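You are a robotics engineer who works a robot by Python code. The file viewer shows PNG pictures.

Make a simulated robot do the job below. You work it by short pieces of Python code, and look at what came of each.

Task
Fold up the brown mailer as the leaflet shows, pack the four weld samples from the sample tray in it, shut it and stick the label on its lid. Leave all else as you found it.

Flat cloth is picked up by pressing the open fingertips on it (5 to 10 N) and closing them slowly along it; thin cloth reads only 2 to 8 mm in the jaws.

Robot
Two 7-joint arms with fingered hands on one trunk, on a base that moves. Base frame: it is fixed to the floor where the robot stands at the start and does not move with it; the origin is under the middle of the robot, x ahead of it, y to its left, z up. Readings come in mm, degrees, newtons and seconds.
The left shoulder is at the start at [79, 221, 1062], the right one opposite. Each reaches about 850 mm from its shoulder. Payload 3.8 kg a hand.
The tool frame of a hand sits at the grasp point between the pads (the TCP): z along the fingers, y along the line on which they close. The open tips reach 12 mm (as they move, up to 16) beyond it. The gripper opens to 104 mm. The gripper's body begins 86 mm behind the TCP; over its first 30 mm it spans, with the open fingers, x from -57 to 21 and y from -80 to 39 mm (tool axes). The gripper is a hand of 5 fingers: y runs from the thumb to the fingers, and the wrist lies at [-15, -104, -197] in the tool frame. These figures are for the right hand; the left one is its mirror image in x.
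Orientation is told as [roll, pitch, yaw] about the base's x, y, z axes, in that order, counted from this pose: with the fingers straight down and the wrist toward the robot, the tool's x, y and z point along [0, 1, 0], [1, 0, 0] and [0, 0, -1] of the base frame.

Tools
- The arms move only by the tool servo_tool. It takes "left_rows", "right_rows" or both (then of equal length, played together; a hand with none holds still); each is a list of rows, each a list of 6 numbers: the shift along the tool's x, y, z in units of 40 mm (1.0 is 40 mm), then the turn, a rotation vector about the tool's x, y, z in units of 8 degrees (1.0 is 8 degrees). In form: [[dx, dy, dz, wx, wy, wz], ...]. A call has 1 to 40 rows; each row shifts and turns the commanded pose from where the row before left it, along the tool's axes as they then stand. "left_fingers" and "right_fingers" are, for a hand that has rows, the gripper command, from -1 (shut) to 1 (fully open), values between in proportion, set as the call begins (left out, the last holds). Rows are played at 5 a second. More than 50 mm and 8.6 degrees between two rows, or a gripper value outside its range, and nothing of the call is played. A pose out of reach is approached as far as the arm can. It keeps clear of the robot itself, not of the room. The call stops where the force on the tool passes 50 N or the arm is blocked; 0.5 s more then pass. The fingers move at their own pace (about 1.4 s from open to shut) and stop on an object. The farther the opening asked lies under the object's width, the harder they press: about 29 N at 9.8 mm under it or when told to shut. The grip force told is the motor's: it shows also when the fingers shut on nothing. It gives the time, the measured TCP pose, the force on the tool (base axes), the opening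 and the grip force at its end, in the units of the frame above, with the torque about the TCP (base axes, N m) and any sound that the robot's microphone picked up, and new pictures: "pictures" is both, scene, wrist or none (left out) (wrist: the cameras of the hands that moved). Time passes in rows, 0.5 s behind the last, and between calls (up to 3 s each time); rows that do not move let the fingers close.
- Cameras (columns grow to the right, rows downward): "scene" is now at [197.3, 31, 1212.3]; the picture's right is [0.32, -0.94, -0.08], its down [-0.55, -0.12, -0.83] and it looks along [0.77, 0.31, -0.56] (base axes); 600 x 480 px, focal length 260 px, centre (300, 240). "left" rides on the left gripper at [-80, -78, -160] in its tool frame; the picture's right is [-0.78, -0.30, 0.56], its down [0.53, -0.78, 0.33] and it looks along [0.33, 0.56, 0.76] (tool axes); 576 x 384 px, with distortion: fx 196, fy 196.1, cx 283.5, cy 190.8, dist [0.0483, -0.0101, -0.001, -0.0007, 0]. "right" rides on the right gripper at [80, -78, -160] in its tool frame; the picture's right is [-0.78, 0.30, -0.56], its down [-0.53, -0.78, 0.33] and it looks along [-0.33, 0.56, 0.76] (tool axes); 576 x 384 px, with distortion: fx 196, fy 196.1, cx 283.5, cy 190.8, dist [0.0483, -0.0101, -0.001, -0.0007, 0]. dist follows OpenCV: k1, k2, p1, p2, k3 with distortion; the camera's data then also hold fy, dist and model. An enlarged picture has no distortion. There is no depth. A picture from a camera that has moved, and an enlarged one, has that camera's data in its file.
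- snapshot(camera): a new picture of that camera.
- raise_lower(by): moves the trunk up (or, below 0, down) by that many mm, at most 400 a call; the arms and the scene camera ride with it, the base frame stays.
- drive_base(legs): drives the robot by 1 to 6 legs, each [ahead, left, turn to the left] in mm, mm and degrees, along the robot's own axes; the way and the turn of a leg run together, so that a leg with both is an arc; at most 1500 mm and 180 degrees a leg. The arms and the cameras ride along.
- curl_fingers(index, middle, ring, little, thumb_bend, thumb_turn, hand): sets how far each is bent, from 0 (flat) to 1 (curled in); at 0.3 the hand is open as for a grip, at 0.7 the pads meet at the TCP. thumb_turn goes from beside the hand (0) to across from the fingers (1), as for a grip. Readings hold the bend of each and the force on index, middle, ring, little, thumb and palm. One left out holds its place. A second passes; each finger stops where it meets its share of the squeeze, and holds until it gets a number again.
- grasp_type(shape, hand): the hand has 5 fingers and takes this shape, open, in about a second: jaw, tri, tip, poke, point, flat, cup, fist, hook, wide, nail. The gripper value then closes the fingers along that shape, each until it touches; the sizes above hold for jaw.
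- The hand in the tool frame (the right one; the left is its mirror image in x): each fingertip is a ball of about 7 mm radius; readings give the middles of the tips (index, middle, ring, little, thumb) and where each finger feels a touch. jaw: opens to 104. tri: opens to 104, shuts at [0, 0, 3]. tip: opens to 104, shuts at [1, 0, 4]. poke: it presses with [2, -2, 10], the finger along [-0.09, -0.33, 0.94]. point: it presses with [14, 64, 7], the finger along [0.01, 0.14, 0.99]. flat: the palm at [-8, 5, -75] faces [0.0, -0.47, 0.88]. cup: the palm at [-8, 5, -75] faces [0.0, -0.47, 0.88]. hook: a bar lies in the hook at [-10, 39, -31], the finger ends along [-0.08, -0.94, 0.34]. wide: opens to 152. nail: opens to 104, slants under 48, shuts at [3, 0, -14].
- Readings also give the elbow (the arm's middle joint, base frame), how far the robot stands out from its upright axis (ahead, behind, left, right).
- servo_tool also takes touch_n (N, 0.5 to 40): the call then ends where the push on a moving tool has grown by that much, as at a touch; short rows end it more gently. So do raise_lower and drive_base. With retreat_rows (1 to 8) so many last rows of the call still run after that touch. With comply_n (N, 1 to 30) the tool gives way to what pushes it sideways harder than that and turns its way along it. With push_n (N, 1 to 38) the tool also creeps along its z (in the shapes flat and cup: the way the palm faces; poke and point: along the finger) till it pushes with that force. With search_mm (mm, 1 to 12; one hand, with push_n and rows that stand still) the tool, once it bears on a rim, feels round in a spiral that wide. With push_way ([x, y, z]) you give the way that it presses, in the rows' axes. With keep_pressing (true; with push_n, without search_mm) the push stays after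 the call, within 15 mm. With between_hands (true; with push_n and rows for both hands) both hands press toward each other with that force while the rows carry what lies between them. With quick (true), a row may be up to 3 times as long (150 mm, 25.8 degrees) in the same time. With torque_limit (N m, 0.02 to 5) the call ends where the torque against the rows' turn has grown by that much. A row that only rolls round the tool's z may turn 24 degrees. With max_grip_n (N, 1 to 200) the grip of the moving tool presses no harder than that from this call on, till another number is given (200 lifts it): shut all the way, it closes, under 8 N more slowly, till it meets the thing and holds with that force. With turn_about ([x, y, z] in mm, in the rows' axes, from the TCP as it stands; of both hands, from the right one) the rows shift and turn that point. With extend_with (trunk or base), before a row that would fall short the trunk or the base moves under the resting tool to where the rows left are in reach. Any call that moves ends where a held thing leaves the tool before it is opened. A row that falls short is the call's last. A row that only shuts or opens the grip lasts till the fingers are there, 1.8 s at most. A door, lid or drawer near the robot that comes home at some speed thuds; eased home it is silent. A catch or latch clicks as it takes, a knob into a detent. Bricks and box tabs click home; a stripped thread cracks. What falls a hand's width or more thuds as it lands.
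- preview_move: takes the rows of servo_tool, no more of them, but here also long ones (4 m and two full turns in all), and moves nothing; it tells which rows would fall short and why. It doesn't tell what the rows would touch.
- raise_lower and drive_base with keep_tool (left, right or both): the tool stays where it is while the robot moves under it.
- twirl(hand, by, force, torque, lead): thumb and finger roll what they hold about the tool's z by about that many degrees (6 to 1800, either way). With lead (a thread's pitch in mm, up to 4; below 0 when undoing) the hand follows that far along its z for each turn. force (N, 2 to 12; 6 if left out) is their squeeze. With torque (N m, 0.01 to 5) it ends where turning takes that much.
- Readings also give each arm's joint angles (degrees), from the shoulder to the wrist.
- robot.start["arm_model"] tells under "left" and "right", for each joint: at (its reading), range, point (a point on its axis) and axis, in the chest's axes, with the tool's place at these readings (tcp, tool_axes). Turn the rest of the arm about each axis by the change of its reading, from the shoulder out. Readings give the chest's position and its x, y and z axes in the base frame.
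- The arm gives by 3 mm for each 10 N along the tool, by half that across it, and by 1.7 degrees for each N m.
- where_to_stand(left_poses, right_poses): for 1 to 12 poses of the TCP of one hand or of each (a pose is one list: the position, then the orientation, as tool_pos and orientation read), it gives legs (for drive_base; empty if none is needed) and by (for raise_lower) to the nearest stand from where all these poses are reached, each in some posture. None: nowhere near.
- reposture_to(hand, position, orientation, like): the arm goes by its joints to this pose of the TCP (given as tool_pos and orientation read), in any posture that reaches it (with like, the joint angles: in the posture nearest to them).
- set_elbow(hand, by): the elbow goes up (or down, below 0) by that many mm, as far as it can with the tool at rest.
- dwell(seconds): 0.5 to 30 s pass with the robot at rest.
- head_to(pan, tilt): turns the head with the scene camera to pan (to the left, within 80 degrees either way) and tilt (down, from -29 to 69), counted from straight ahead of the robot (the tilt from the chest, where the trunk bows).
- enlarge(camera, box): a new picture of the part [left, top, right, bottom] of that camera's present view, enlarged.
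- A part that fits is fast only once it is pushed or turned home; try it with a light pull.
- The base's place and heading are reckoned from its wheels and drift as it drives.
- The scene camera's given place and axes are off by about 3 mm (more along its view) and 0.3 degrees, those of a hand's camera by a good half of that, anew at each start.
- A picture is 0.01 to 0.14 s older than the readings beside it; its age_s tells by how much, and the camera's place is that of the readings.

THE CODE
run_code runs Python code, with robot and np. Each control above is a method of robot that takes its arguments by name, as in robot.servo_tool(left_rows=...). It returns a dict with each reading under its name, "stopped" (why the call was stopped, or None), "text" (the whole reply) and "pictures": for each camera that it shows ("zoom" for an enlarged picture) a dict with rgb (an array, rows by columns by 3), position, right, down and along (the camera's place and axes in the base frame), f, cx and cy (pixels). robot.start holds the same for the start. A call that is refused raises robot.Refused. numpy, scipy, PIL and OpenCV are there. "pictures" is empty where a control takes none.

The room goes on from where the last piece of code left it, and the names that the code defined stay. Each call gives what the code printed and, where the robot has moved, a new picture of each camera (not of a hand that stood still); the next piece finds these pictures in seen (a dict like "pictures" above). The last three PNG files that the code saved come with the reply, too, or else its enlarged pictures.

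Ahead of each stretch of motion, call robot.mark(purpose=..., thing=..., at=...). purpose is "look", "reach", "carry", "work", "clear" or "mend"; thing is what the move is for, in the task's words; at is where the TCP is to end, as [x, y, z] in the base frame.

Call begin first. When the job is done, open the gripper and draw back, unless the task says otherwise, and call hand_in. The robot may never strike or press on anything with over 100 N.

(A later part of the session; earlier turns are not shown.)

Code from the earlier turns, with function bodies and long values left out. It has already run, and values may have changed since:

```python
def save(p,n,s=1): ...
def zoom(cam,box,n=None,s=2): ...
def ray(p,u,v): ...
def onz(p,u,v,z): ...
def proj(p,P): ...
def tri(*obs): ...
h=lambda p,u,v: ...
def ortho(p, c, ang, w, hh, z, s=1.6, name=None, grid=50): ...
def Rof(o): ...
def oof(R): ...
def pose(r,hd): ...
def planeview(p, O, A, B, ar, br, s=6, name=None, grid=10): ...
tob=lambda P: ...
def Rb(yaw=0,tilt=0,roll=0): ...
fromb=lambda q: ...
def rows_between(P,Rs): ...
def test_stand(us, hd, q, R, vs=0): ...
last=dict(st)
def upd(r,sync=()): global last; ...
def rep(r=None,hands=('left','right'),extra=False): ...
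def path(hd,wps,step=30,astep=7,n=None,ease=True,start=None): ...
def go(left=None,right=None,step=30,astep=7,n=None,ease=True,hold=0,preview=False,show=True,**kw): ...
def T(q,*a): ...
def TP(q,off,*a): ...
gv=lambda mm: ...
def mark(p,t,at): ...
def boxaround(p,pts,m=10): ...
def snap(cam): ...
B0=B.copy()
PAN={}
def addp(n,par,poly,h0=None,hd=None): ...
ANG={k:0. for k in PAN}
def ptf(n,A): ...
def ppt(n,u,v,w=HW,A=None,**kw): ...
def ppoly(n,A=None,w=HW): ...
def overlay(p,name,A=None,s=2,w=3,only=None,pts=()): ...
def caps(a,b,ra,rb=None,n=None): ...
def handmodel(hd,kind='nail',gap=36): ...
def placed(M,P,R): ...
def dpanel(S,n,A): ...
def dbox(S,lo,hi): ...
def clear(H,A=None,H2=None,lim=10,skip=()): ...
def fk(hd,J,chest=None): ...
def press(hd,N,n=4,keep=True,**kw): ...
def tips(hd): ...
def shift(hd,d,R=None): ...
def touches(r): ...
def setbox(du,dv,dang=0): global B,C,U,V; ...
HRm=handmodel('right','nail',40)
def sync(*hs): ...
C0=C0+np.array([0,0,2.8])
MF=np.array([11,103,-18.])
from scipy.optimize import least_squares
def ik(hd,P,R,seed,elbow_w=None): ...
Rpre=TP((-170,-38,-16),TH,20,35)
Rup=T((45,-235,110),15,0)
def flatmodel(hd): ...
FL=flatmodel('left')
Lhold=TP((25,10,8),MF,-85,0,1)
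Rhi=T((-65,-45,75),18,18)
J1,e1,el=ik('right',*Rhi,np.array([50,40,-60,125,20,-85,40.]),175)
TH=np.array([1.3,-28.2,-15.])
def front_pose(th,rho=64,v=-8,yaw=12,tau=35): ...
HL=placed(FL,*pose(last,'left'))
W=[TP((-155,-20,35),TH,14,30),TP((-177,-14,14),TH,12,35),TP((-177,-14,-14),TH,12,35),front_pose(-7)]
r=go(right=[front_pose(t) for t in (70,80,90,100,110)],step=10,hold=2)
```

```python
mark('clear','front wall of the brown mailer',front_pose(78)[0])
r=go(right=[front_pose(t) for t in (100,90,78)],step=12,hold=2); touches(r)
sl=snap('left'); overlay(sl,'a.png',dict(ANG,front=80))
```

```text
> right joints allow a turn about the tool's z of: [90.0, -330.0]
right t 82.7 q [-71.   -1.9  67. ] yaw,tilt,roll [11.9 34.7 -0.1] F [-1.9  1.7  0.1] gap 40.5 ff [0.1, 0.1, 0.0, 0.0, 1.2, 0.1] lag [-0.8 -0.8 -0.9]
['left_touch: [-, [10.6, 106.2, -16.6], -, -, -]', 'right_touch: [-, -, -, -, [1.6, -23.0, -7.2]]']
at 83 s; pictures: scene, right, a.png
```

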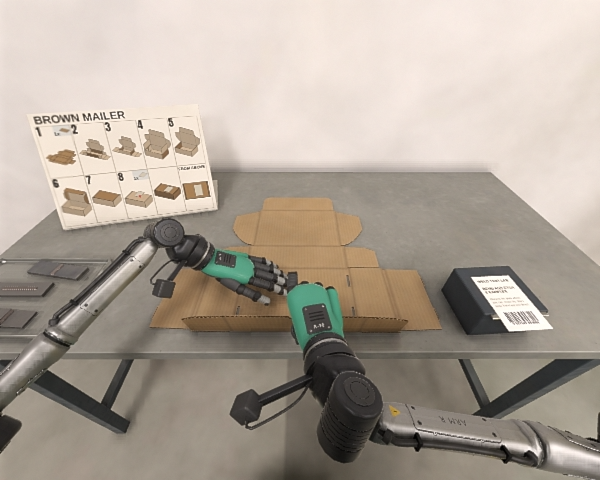

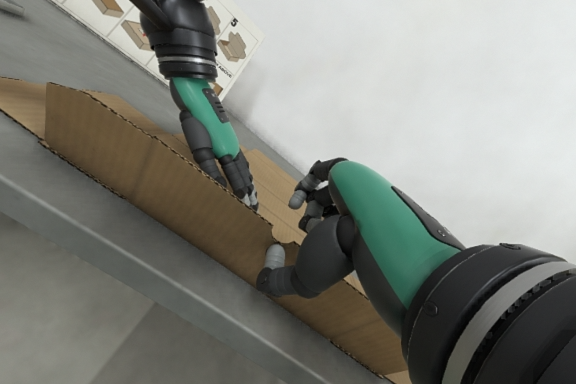

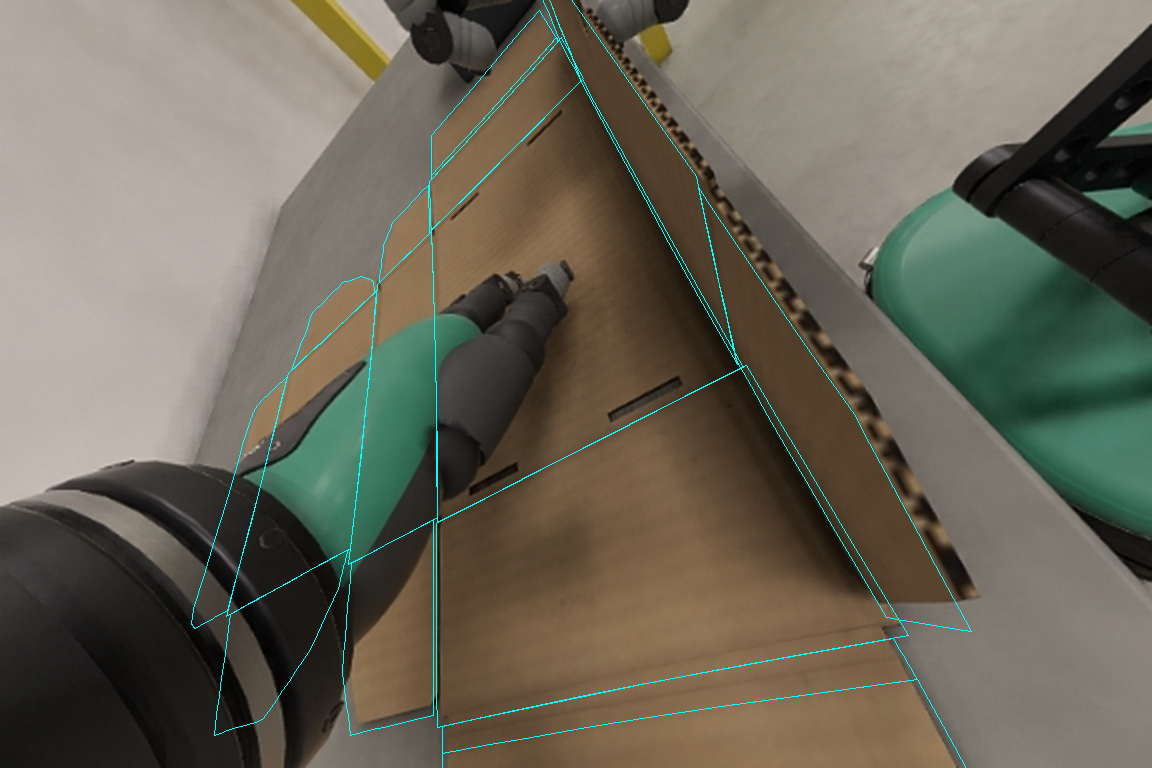

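```python
r=go(right=[front_pose(t) for t in (65,52)],n=3,ease=False); touches(r)
sl=snap('left'); overlay(sl,'a.png',dict(ANG,front=60))
for th in (120,135,150,160):
    for um,yw in ((66,-85),(66,-100)):
        HL=placed(FL,*TP((um,5,8),MF,yw,-8,1)); print(th,um,yw,clear(HL,dict(ANG,front=th),lim=12,skip=('base',)),clear(placed(HRm,*front_pose(th,rho=60,tau=np.interp(th,[110,160],[35,25]))),dict(ANG,front=th),HL,lim=6))
```

```text
> right joints allow a turn about the tool's z of: [80.0, -330.0]
right t 83.7 q [-94.7  -1.5  51. ] yaw,tilt,roll [11.8 34.9 -0.1] F [-0.2 -0.7 -0.9] gap 40.3 ff [0.0, 0.0, 0.0, 0.1, 0.1, 0.0] lag [-1.5 -1.2 -0.7]
['left_touch: [-, [10.0, 106.0, -15.2], -, -, -]']
120 66 -85 [(0, 'others', 'back'), (1, 'others', 'table')] [(0, 'thumb', 'front')]
120 66 -100 [(0, 'others', 'back'), (1, 'others', 'table')] [(0, 'thumb', 'front')]
135 66 -85 [(0, 'others', 'back'), (1, 'others', 'table')] [(0, 'thumb', 'front')]
135 66 -100 [(0, 'others', 'back'), (1, 'others', 'table')] [(0, 'thumb', 'front')]
150 66 -85 [(0, 'others', 'back'), (1, 'others', 'table'), (6, 'thumb', 'front')] [(0, 'thumb', 'front')]
150 66 -100 [(0, 'others', 'back'), (1, 'others', 'table')] [(0, 'thumb', 'front')]
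160 66 -85 [(0, 'others', 'back'), (1, 'others', 'table'), (6, 'thumb', 'front')] [(0, 'thumb', 'front')]
160 66 -100 [(0, 'others', 'back'), (1, 'others', 'table')] [(0, 'thumb', 'front')]
at 84 s; pictures: scene, right, a.png
```

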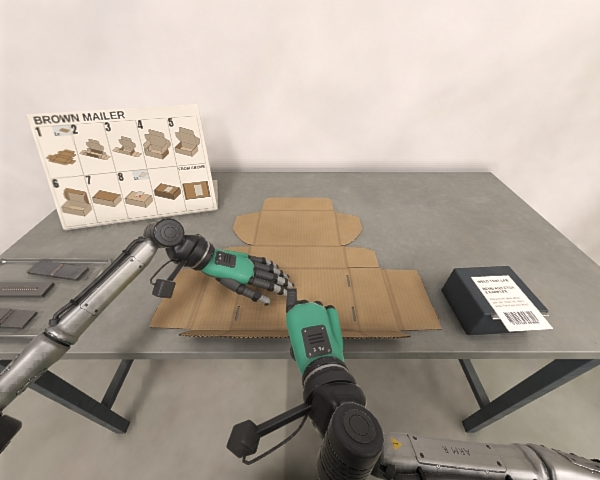

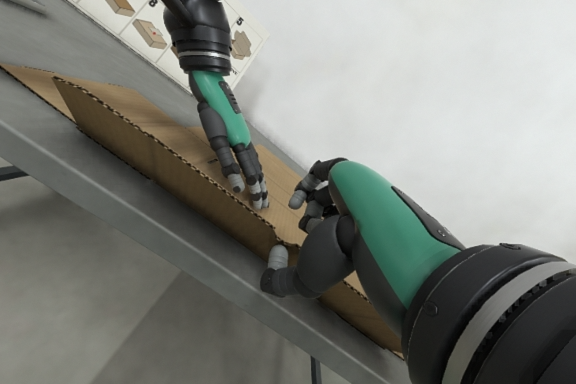

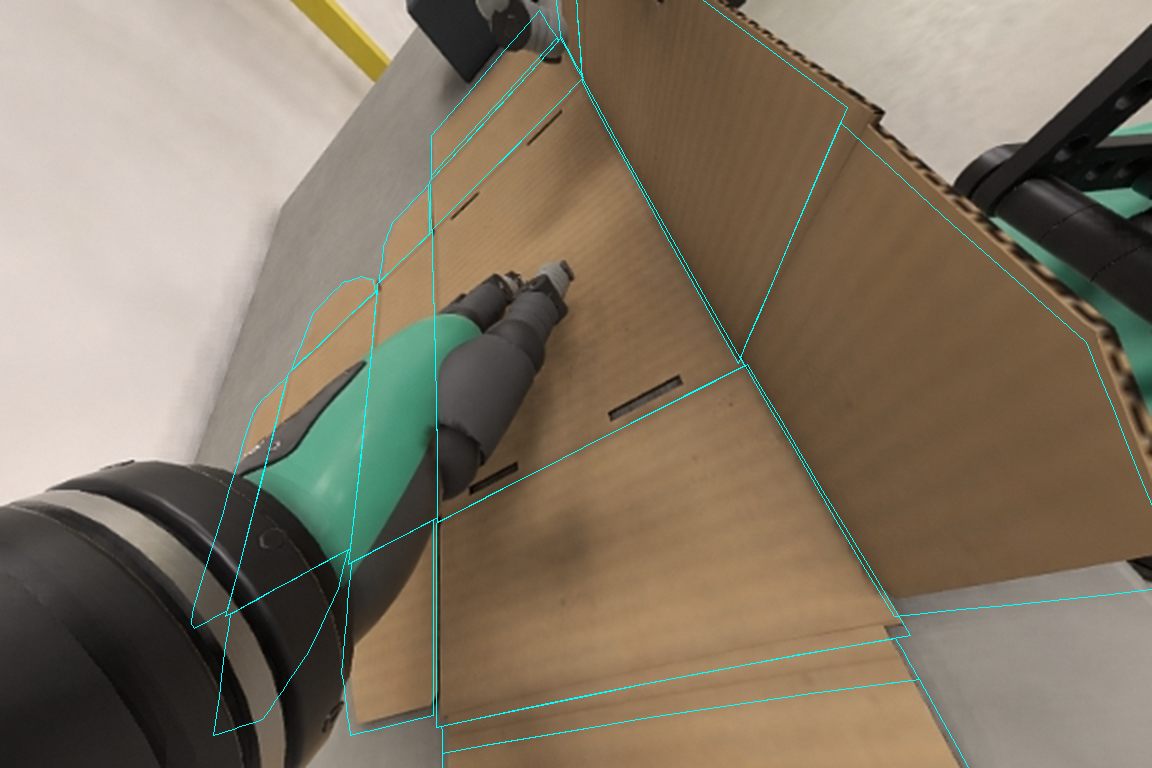

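```python
sync('left')
Lh2=TP((64,0,7),MF,-88,-8,1)
mark('reach','brown mailer',Lh2[0])
r=go(left=[shift('left',(3,0,24)),TP((64,0,26),MF,-88,-8,1)],n=4,show=False); sync('left'); print(tips('left')[:3])
r=go(left=[shift('left',(0,0,-22))],n=3,ease=False,touch_n=5,show=False); r=press('left',12,n=2); touches(r)
mark('work','front wall of the brown mailer',front_pose(143,rho=60,tau=28)[0])
r=go(right=[front_pose(t,rho=62,tau=np.interp(t,[110,160],[35,25])) for t in (60,75,90,105,120,132,143)],step=14,hold=2); touches(r); rep(r,('left',))
sl=snap('left'); overlay(sl,'a.png',dict(ANG,front=143))
```

```text
[[37.9  6.5 21.9]
 [56.3  8.5  8.2]
 [82.5  5.7 21.3]]
  > left joints allow a turn about the tool's z of: [80.0, -160.0]
left t 87.0 q [ 49.2 108.8   5.8] yaw,tilt,roll [-88.6 -10.    0.4] F [ 0.2 -1.5  5. ] gap 95.7 ff [0.0, 4.7, 0.0, 0.1, 0.0, 0.1] lag [0. 0. 0.]
['left_touch: [-, [10.3, 108.6, -17.2], -, -, -]']
  > right joints allow a turn about the tool's z of: [90.0, -280.0]
right t 89.7 q [-4.2 -2.8 48. ] yaw,tilt,roll [11.8 28.5 -0.2] F [-1.2  1.1  2.8] gap 40.3 ff [0.0, 0.0, 0.0, 0.0, 3.6, 0.0] lag [-1.2  0.1 -1.8]
['left_touch: [[-11.7, 95.9, -18.0], [11.2, 110.0, -18.8], [32.4, 98.2, -16.7], -, -]', 'right_touch: [-, -, -, -, [-2.5, -21.9, -8.0]]']
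  > right joints allow a turn about the tool's z of: [90.0, -280.0]
left t 89.7 q [ 49.6 115.4   0.3] yaw,tilt,roll [-88.7  -8.3   0.8] F [ 0.1 -5.2 12.3] gap 0.0 ff [1.3, 10.5, 0.6, 0.0, 0.0, 0.0] lag [-0.4 -6.7  5.5]
at 90 s; pictures: scene, right, left, a.png
```

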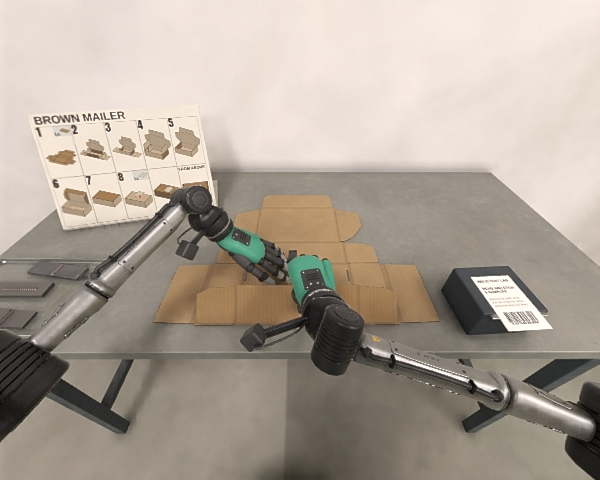

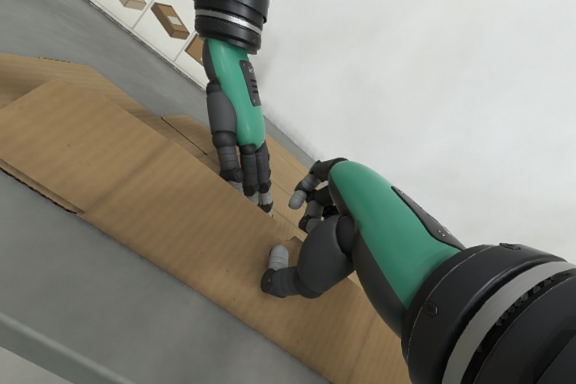

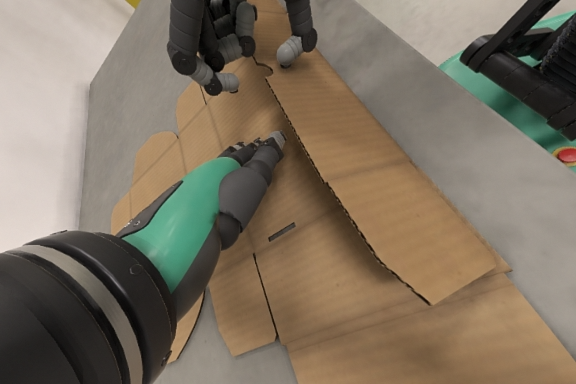

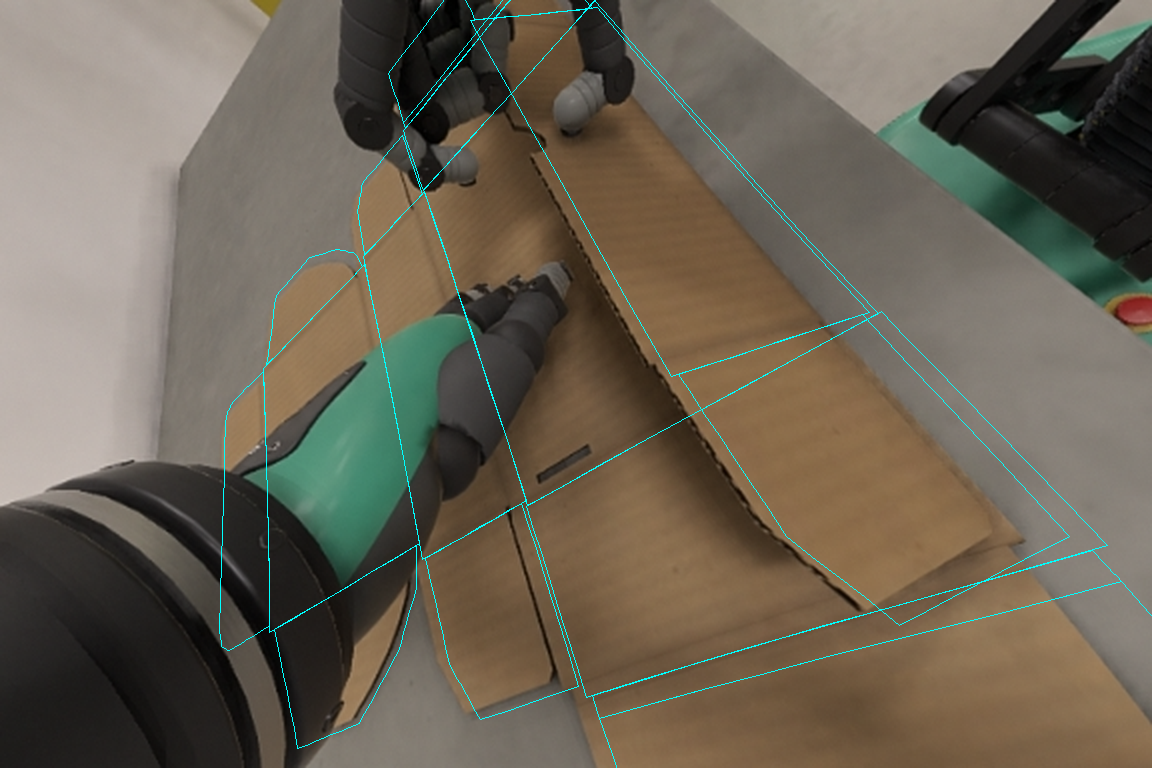

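```python
BP=[-80.5,2,-0.3]
def fit(obs,free=(),posefree=True,apply=True):
    """obs: (pic,px,py,scale,panel,u,v,w)"""
    global BP
    x0=np.r_[BP,[ANG[k] for k in free]]
    def f(x):
        setbox(*(x[:3] if posefree else BP)); A=dict(ANG,**dict(zip(free,x[3:]))); e=[]
        for p,px,py,s,n,u,v,w in obs:
            P=fromb(ppt(n,u,v,w,A)); o,d=ray(p,px/s-.5+.5/s,py/s-.5+.5/s); e+=list(np.cross(P-o,d))
        return np.r_[e,(x-x0)*0.01]
    s=least_squares(f,x0); e=f(s.x)[:3*len(obs)].reshape(-1,3)
    print('pose',s.x[:3] if posefree else BP,dict(zip(free,s.x[3:].round(1))),'res',np.linalg.norm(e,axis=1))
    if apply:
        if posefree: BP=list(s.x[:3])
        ANG.update(dict(zip(free,s.x[3:])))
    setbox(*BP)
ANG['front']=140
sr=snap('right')
fit([(sl,860,607,2,'feL',-141,200,1.5),(sl,653,365,2,'front',-159.5,123,0),(sl,1022,542,2,'soL',-82,204,3),(sl,564,465,2,'base',43,119.5,3),(sl,468,712,2,'beL',141,200,3),(sl,532,154,2,'front',-159.5,11,0),(sr,52,79,1,'feL',-141,200,0),(sr,0,160,1,'feL',-84,195,0)][:7],['front'])
mark('clear','front wall of the brown mailer',front_pose(70)[0])
r=go(right=[front_pose(t,rho=62,tau=np.interp(t,[110,160],[35,25])) for t in (120,105,90)],step=14,hold=2); touches(r)
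sl=snap('left'); overlay(sl,'a.png',dict(ANG,front=90))
```

```text
pose [-69.5  -2.5  -0.1] {'front': np.float64(137.5)} res [2.  2.4 3.2 1.9 2.6 1.6 2.3]
  > right joints allow a turn about the tool's z of: [90.0, -320.0]
right t 91.6 q [-58.4  -1.8  68.4] yaw,tilt,roll [11.9 34.9 -0.1] F [-1.  -0.6  0.6] gap 40.2 ff [0.0, 0.1, 0.0, 0.0, 0.8, 0.0] lag [-0.3 -0.9 -1. ]
['left_touch: [-, [10.5, 106.3, -15.5], -, -, -]', 'right_touch: [-, -, -, -, [-0.2, -22.9, -7.6]]']
at 92 s; pictures: scene, right, left, a.png
```

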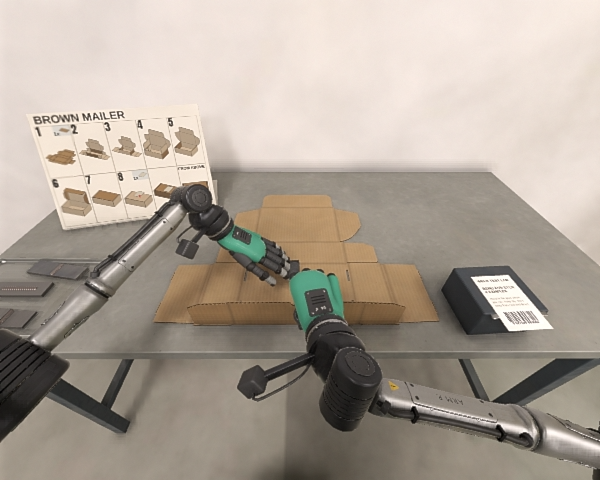

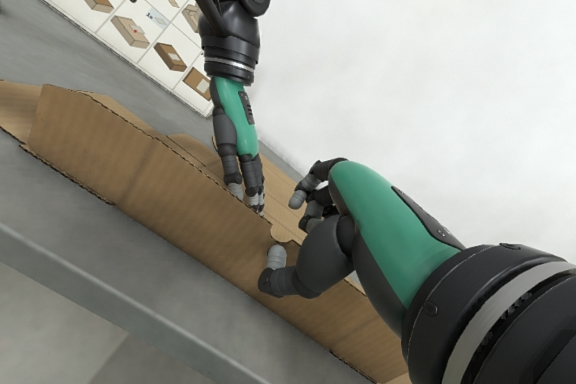

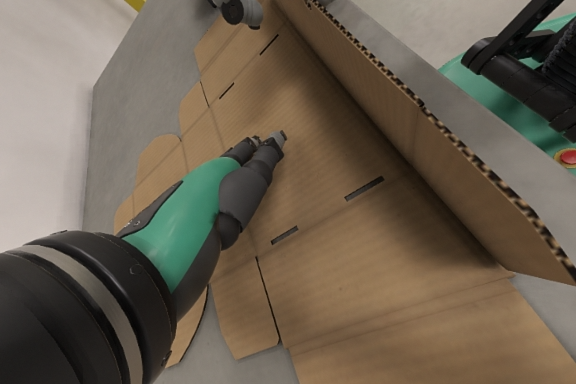

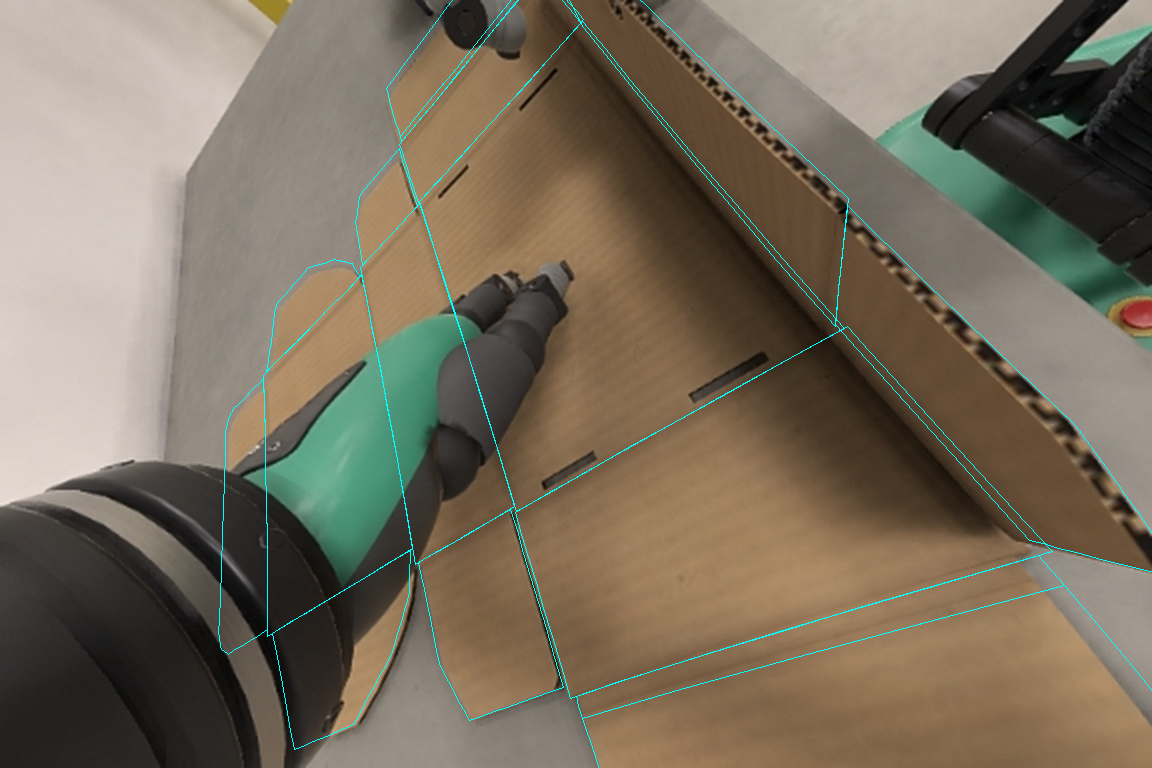

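```python
tl=tips('left'); print(tl, np.hypot(tl[:,0]+81,tl[:,2]-1.5))
mark('work','front wall of the brown mailer',front_pose(152,rho=60,tau=28)[0])
fp=lambda t:front_pose(t,rho=62,v=-20,tau=np.interp(t,[110,160],[35,24]))
r=go(right=[fp(t) for t in (105,120,132,143,153)],step=14,hold=2); touches(r); rep(r,('left',))
sl=snap('left'); overlay(sl,'a.png',dict(ANG,front=152))
mark('clear','front wall of the brown mailer',fp(80)[0])
r=go(right=[fp(t) for t in (135,120,105,90,78)],step=16,hold=1); touches(r)
sl2=snap('left'); overlay(sl2,'b.png',dict(ANG,front=90))
```

```text
[[29.5 17.9 13. ]
 [51.7  9.6  6.4]
 [72.1 17.9 12.5]
 [93.4 37.8 29.3]
 [-1.9 54.1 39.6]] [111.1 132.8 153.5 176.6  87.8]
  > right joints allow a turn about the tool's z of: [90.0, -260.0]
right t 93.9 q [ -1.3 -13.4  44. ] yaw,tilt,roll [11.6 25.3  0.2] F [-8.9 -0.4  8.6] gap 40.3 ff [0.0, 0.0, 0.0, 0.0, 13.0, 0.1] lag [ 2.9 -1.2 -7.7]
['left_touch: [-, [10.8, 105.1, -13.3], -, -, -]', 'right_touch: [-, -, -, -, [0.0, -22.4, -8.6]]']
  > right joints allow a turn about the tool's z of: [90.0, -260.0]
left t 93.9 q [ 37.1 118.8   4.6] yaw,tilt,roll [-88.6  -8.1   1. ] F [ 0.9 -1.  13. ] gap 96.1 ff [0.1, 12.6, 0.1, 0.0, 0.0, 0.0] lag [ 1.5 -5.7  1.2]
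  > right joints allow a turn about the tool's z of: [90.0, -330.0]
right t 96.0 q [-71.4 -14.3  65.8] yaw,tilt,roll [11.7 34.6  0. ] F [-0.6 -0.3 -0.5] gap 40.3 ff [0.0, 0.1, 0.1, 0.1, 0.0, 0.0] lag [-0.  -0.4 -1.6]
['left_touch: [-, [11.2, 106.2, -16.4], -, -, -]']
at 96 s; pictures: scene, right, left, a.png, b.png
```

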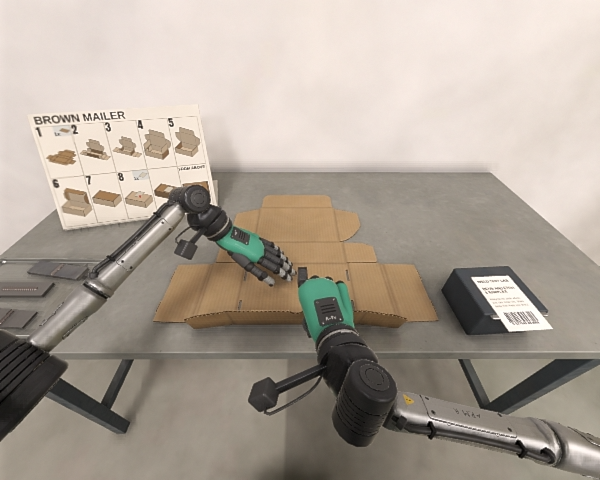

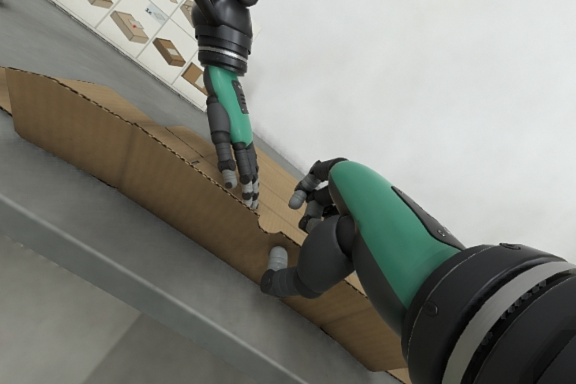

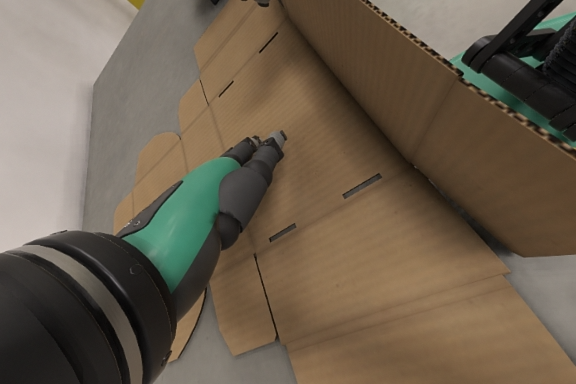

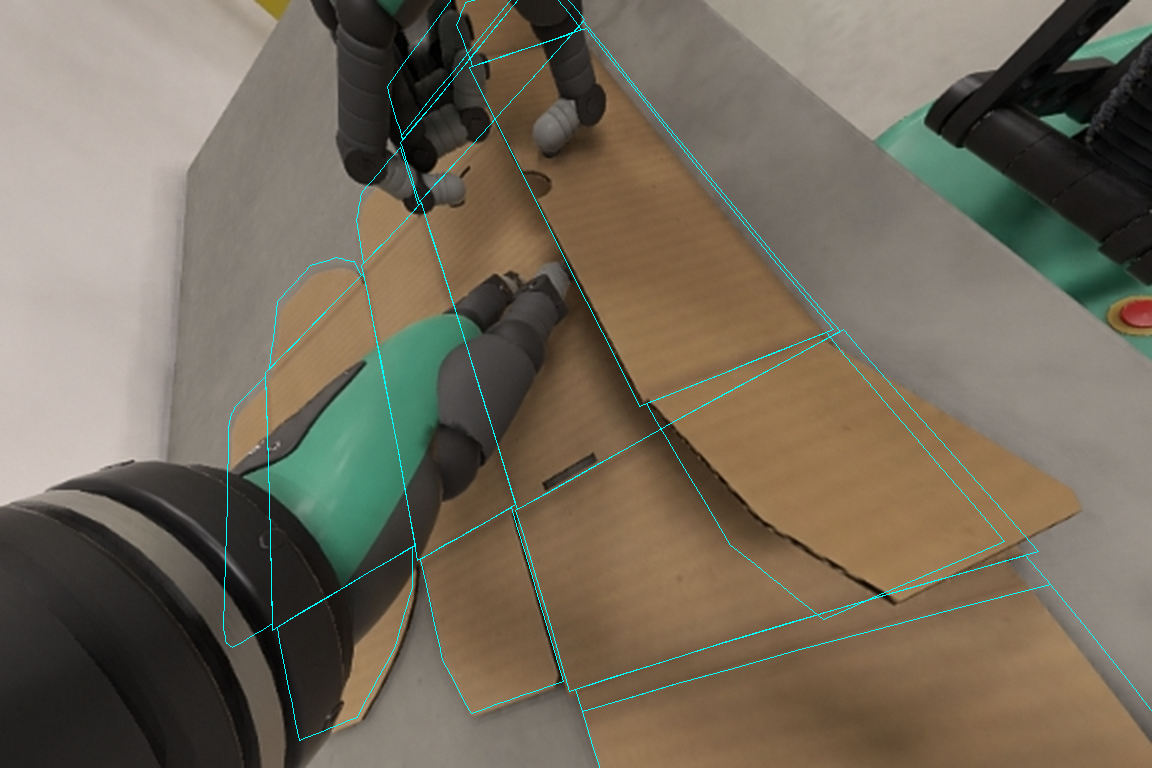

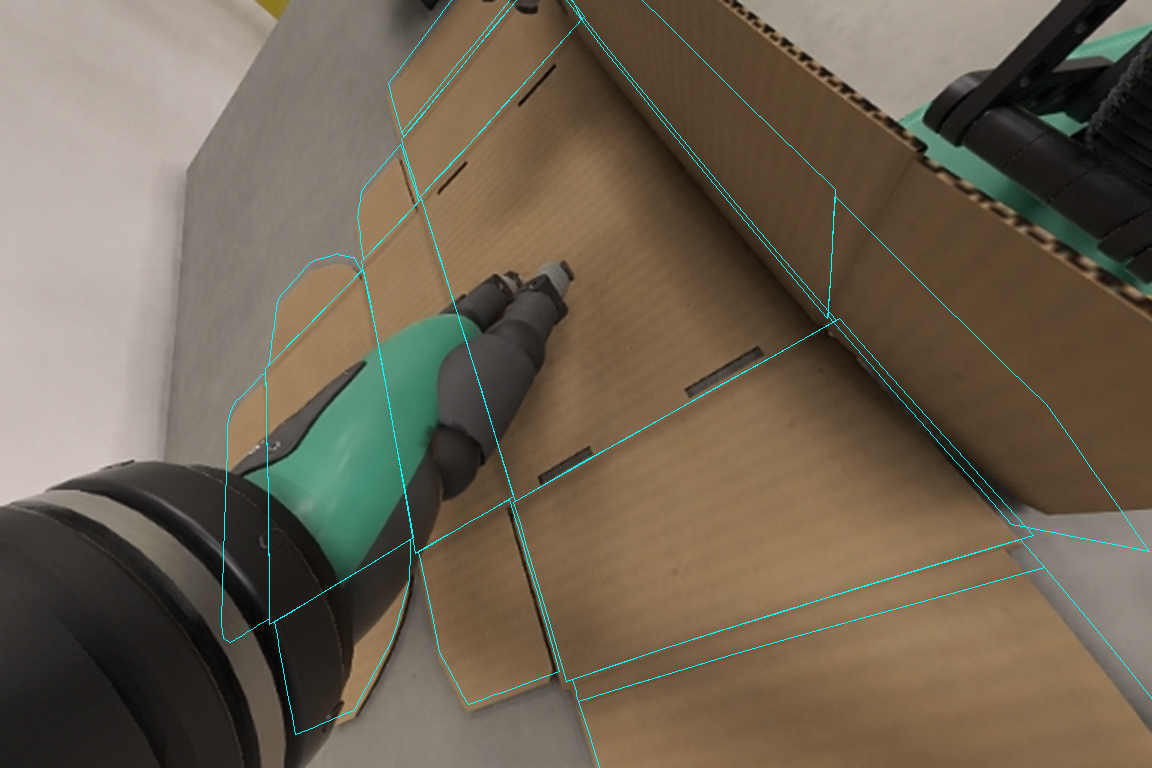

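```python
sr=snap('right'); ss=snap('scene')
Zf=zoom('scene',[170,270,420,350],'a.png')
save(sr,'b.png',2)
```

```text
at 96 s; pictures: a.png, b.png
```

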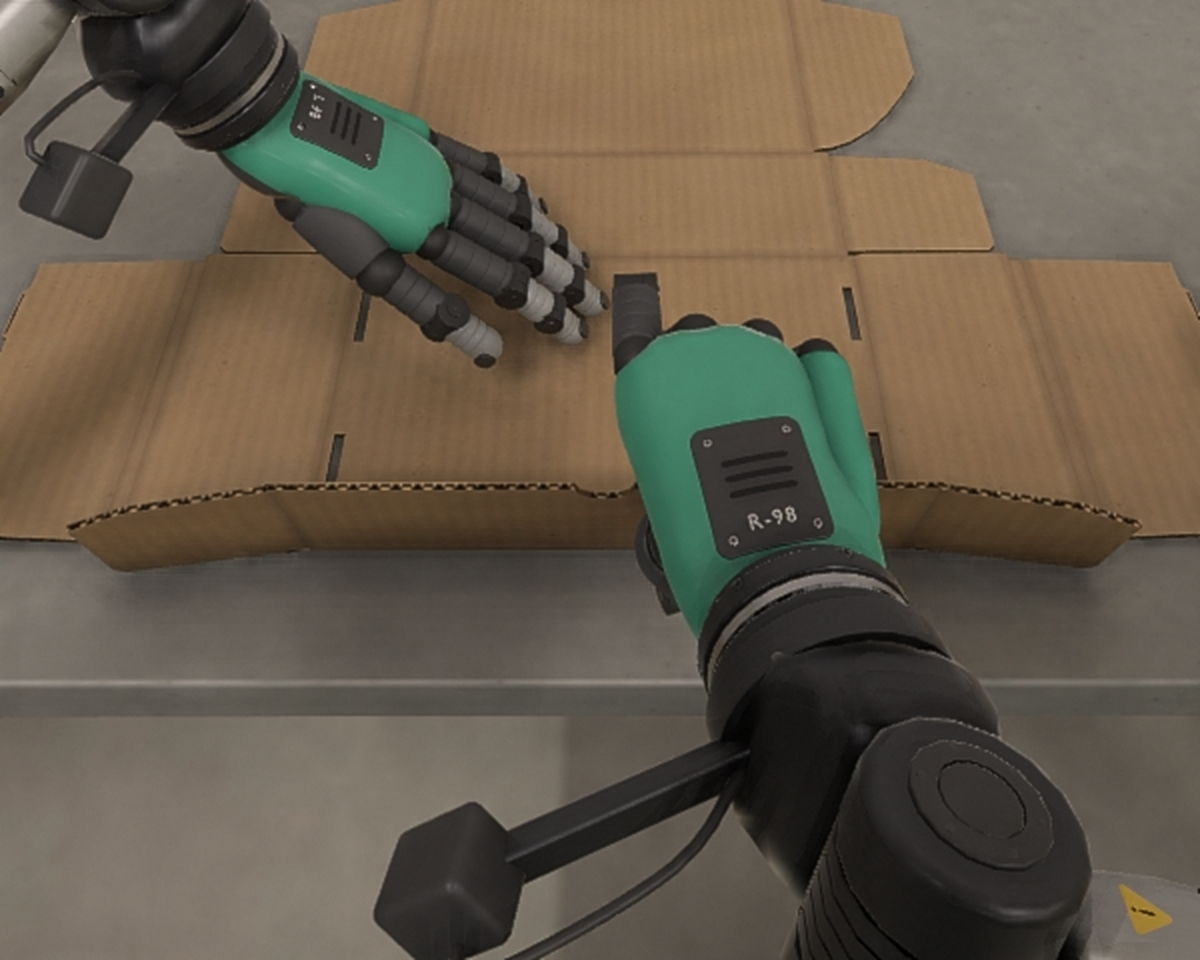

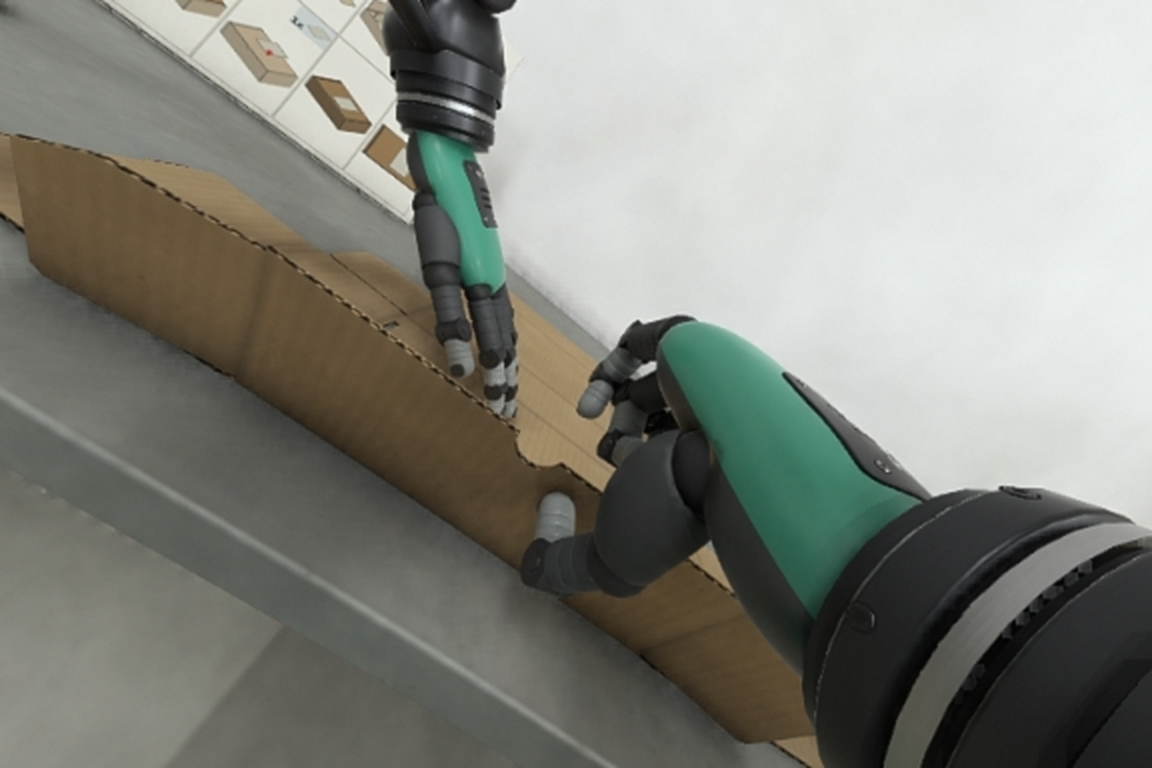

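```python
for n,p in PAN.items():
    p['poly']=p['poly']*0.993
    if p['h0'] is not None: p['h0']=tuple(np.array(p['h0'])*0.993)
K=0.993
def corr(p):
    p=dict(p); p['position']=np.array(p['position'])+4.5*np.array(p['right']); return p
_zoom=zoom; _snap=snap
def zoom(cam,box,n=None,s=2):
    z=_zoom(cam,box,n,s); return corr(z) if cam=='scene' else z
def snap(cam):
    z=_snap(cam); return corr(z) if cam=='scene' else z
Zf=corr(Zf)
def O(p,px,py,n,u,v,w,s=2): return (p,px,py,s,n,u*K,v*K,w)
ANG['front']=80
obs=[O(Zf,265,487,'front',-159.5,123,1.5),O(Zf,942,484,'front',-159.5,-123,1.5),O(Zf,70,526,'feL',-141,200,1.5),O(Zf,1140,524,'feR',-141,-200,1.5),
O(Zf,363,314,'base',43,119.5,3),O(Zf,851,314,'base',43,-119.5,3),O(Zf,336,458,'base',-43,119.5,3),O(Zf,1172,263,'siR',77,-288,3),O(Zf,40,265,'siL',77,288,3),
O(sr,270,248,'front',-159.5,123,1.5),O(sr,12,135,'feL',-141,200,1.5),O(sr,518,430,'front',-159.5,11,1.5),
O(sl2,920,147,'front',-159.5,123,1.5),O(sl2,724,372,'base',-43,119.5,3),O(sl2,565,466,'base',43,119.5,3),O(sl2,537,85,'base',-43,-119.5,3),O(sl2,452,178,'base',43,-119.5,3)]
fit(obs,['front','feL','feR'])
overlay(Zf,'a.png'); overlay(sl2,'b.png'); overlay(sr,'c.png')
```

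```text
pose [-63.7   0.8   0.1] {'front': np.float64(75.3), 'feL': np.float64(-7.0), 'feR': np.float64(-6.7)} res [0.5 0.5 1.8 0.2 0.6 0.4 4.  1.2 0.4 1.3 1.5 0.9 0.7 1.8 1.7 1.4 1.9]
at 96 s; pictures: a.png, b.png, c.png
```

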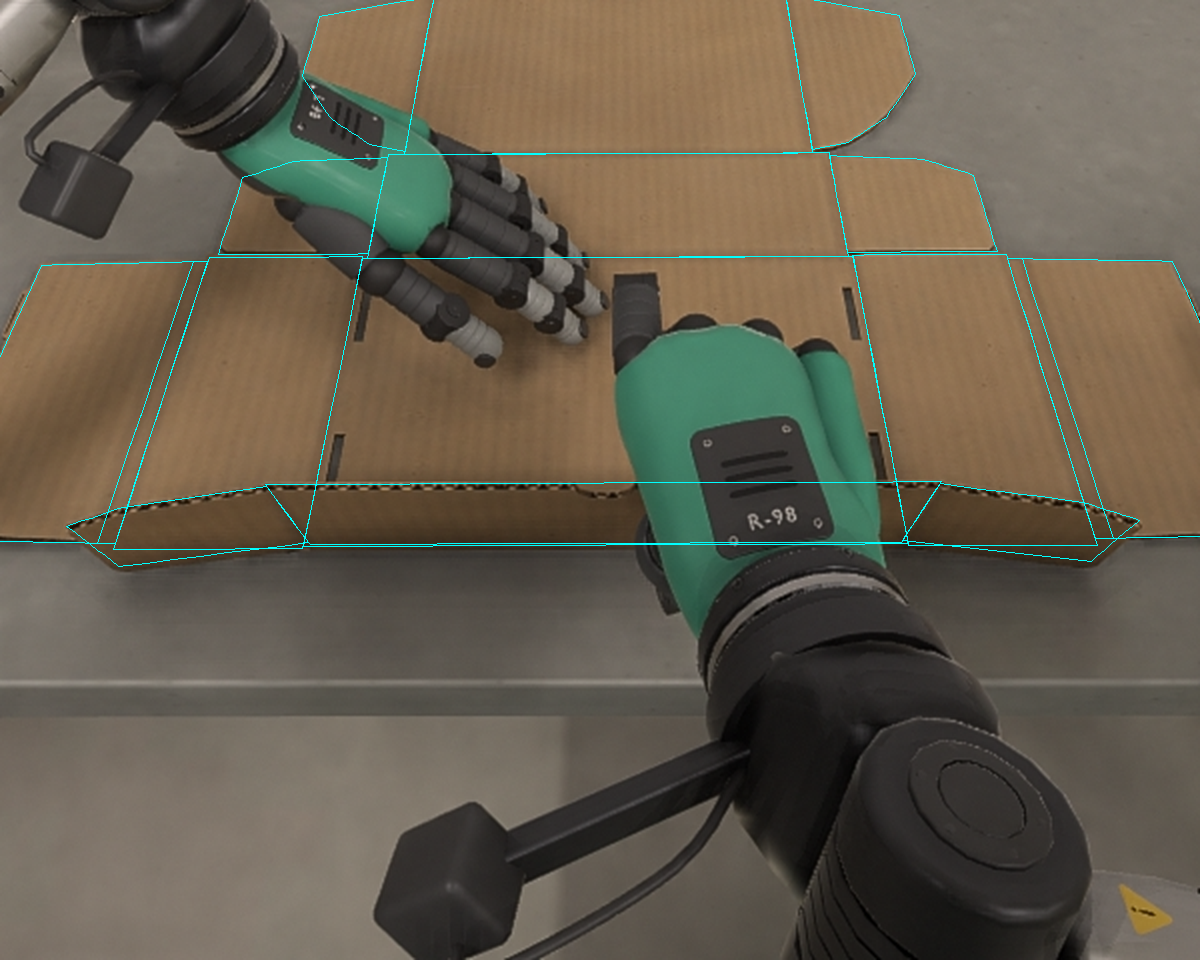

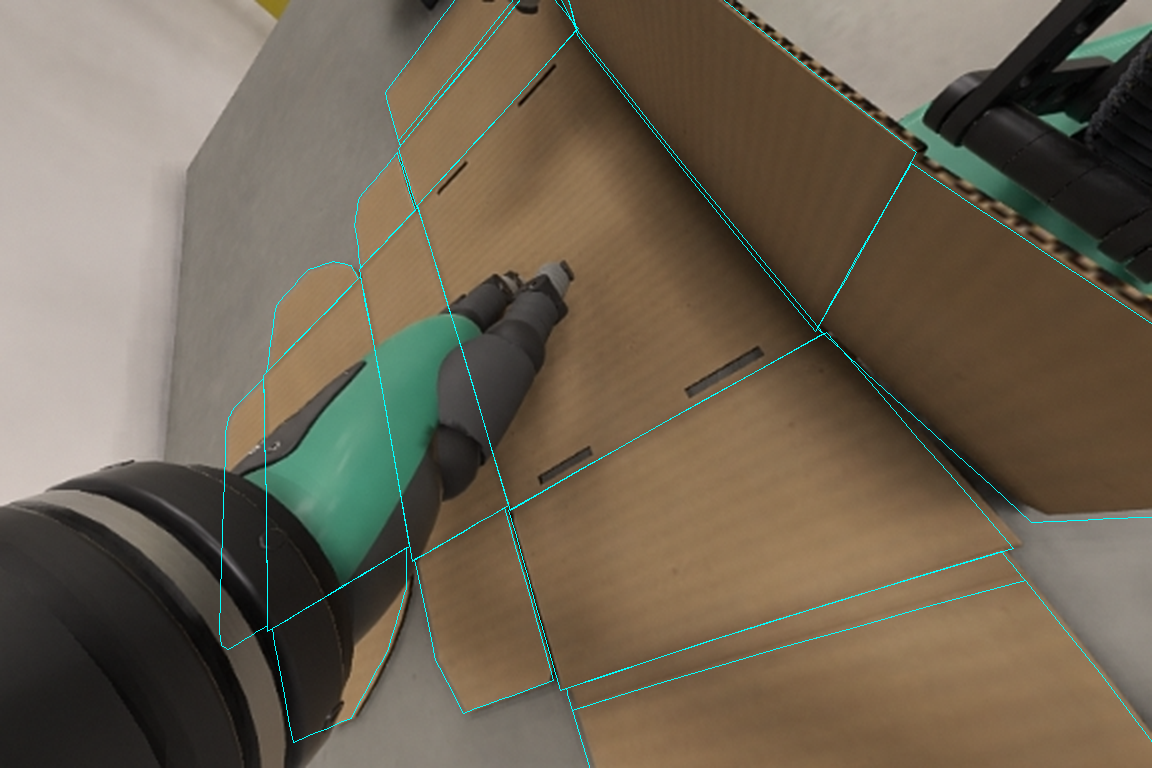

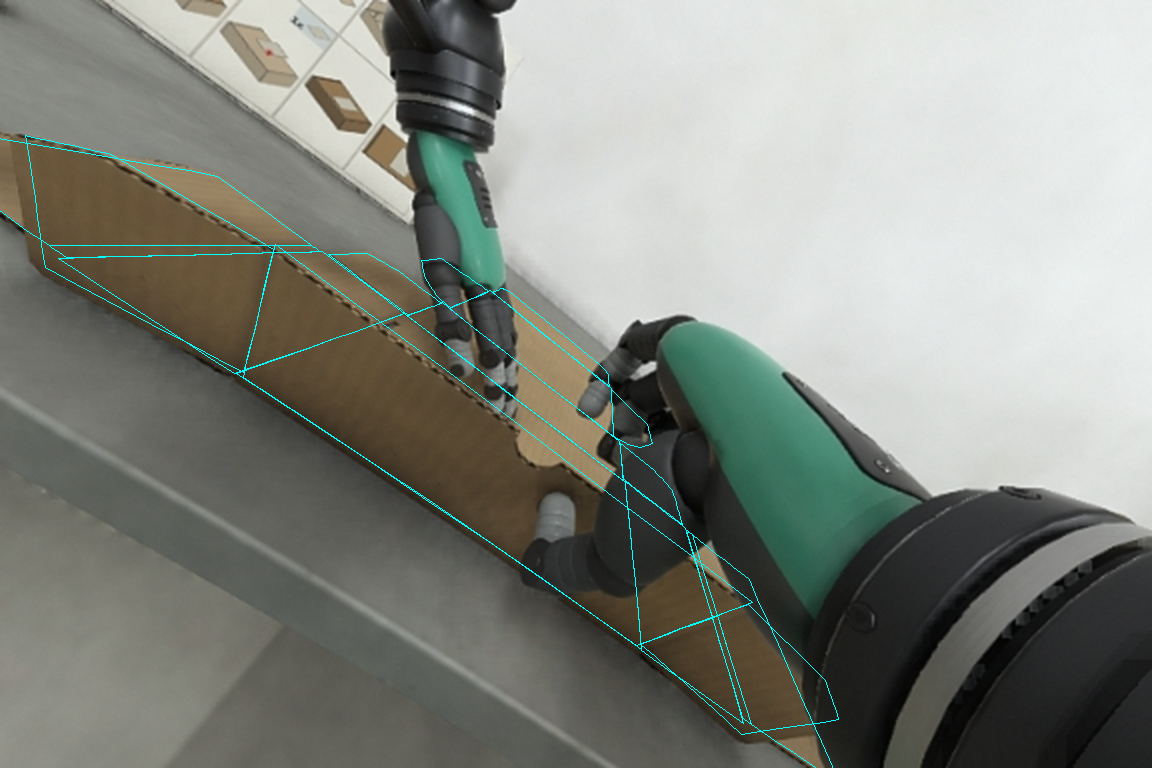

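```python
e=[(onz(Zf,u/2,683/2,C0[2])-C0)@B0 for u in (100,1100)]; print('table edge',e)
sync('left','right')
mark('reach','brown mailer',fromb((-66,0,10)))
r=go(left=[shift('left',(0,10,40)),T((70,230,75),-80,-3)],right=[shift('right',(-10,0,12)),T((-70,-45,118),35,5),T((-62,-70,135),65,-15)],show=False); sync('left','right')
upd(robot.curl_fingers(index=0,middle=0.95,ring=0.95,little=0.95,thumb_bend=0.95,thumb_turn=0.8,hand='right'))
r=upd(robot.curl_fingers(index=0,middle=0.95,ring=0.95,little=0.95,thumb_bend=0.95,thumb_turn=0.8,hand='left'),sync=('left','right')); rep(r,extra=True)
ss=snap('scene')
pL,RL=pose(last,'left')
Zs=zoom('scene',boxaround(ss,[pL+RL@np.array([0,y,z]) for y in (-110,110) for z in (-150,15)],3))
print(RL.T@(Zs['position']-pL))
planeview(Zs,pL,RL[:,1],RL[:,2],(-90,120),(-140,25),5.5,'a.png',10)
```

```text
table edge [array([-200. ,  192.3,    0. ]), array([-201., -188.,    0.])]
left t 102.4 q [ 70.7 228.3  69.4] yaw,tilt,roll [-79.8  -6.4  -0.6] F [ 0.9 -0.4 -0.2] gap 55.4 ff [0.0, 0.1, 0.0, 0.0, 0.0, 0.0] lag [0. 0. 0.]
   tips [[-10.6, 96.0, -24.7], [10.7, 44.6, 7.7], [32.5, 38.6, 3.0], [57.7, 33.0, -10.8], [-43.3, 34.9, -39.4]] bend [0.0, 0.39, 0.44, 0.49, 0.98, 0.27] 
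   J [60.4, 34.4, -30.4, 72.9, 75.4, -94.4, -59.2] elbow [-241.2  370.6  191.3]
right t 102.4 q [-62.4 -69.2 134.4] yaw,tilt,roll [ 65.2 -14.9  -0.2] F [0.  0.7 0.5] gap 50.1 ff [0.0, 0.1, 0.1, 0.1, 0.0, 0.1] lag [0. 0. 0.]
   tips [[12.1, 95.5, -22.6], [-8.7, -11.0, -49.6], [-24.7, -13.3, -54.3], [-35.3, -13.3, -59.7], [20.0, 30.9, -26.6]] bend [0.0, 0.95, 0.95, 0.95, 1.0, 0.85] 
   J [74.0, 38.8, -58.0, 111.8, 76.8, -89.0, -0.4] elbow [-228.4 -387.8  241.7]
[-459.   111.6 -410.2]
at 102 s; pictures: scene, right, left, a.png
```

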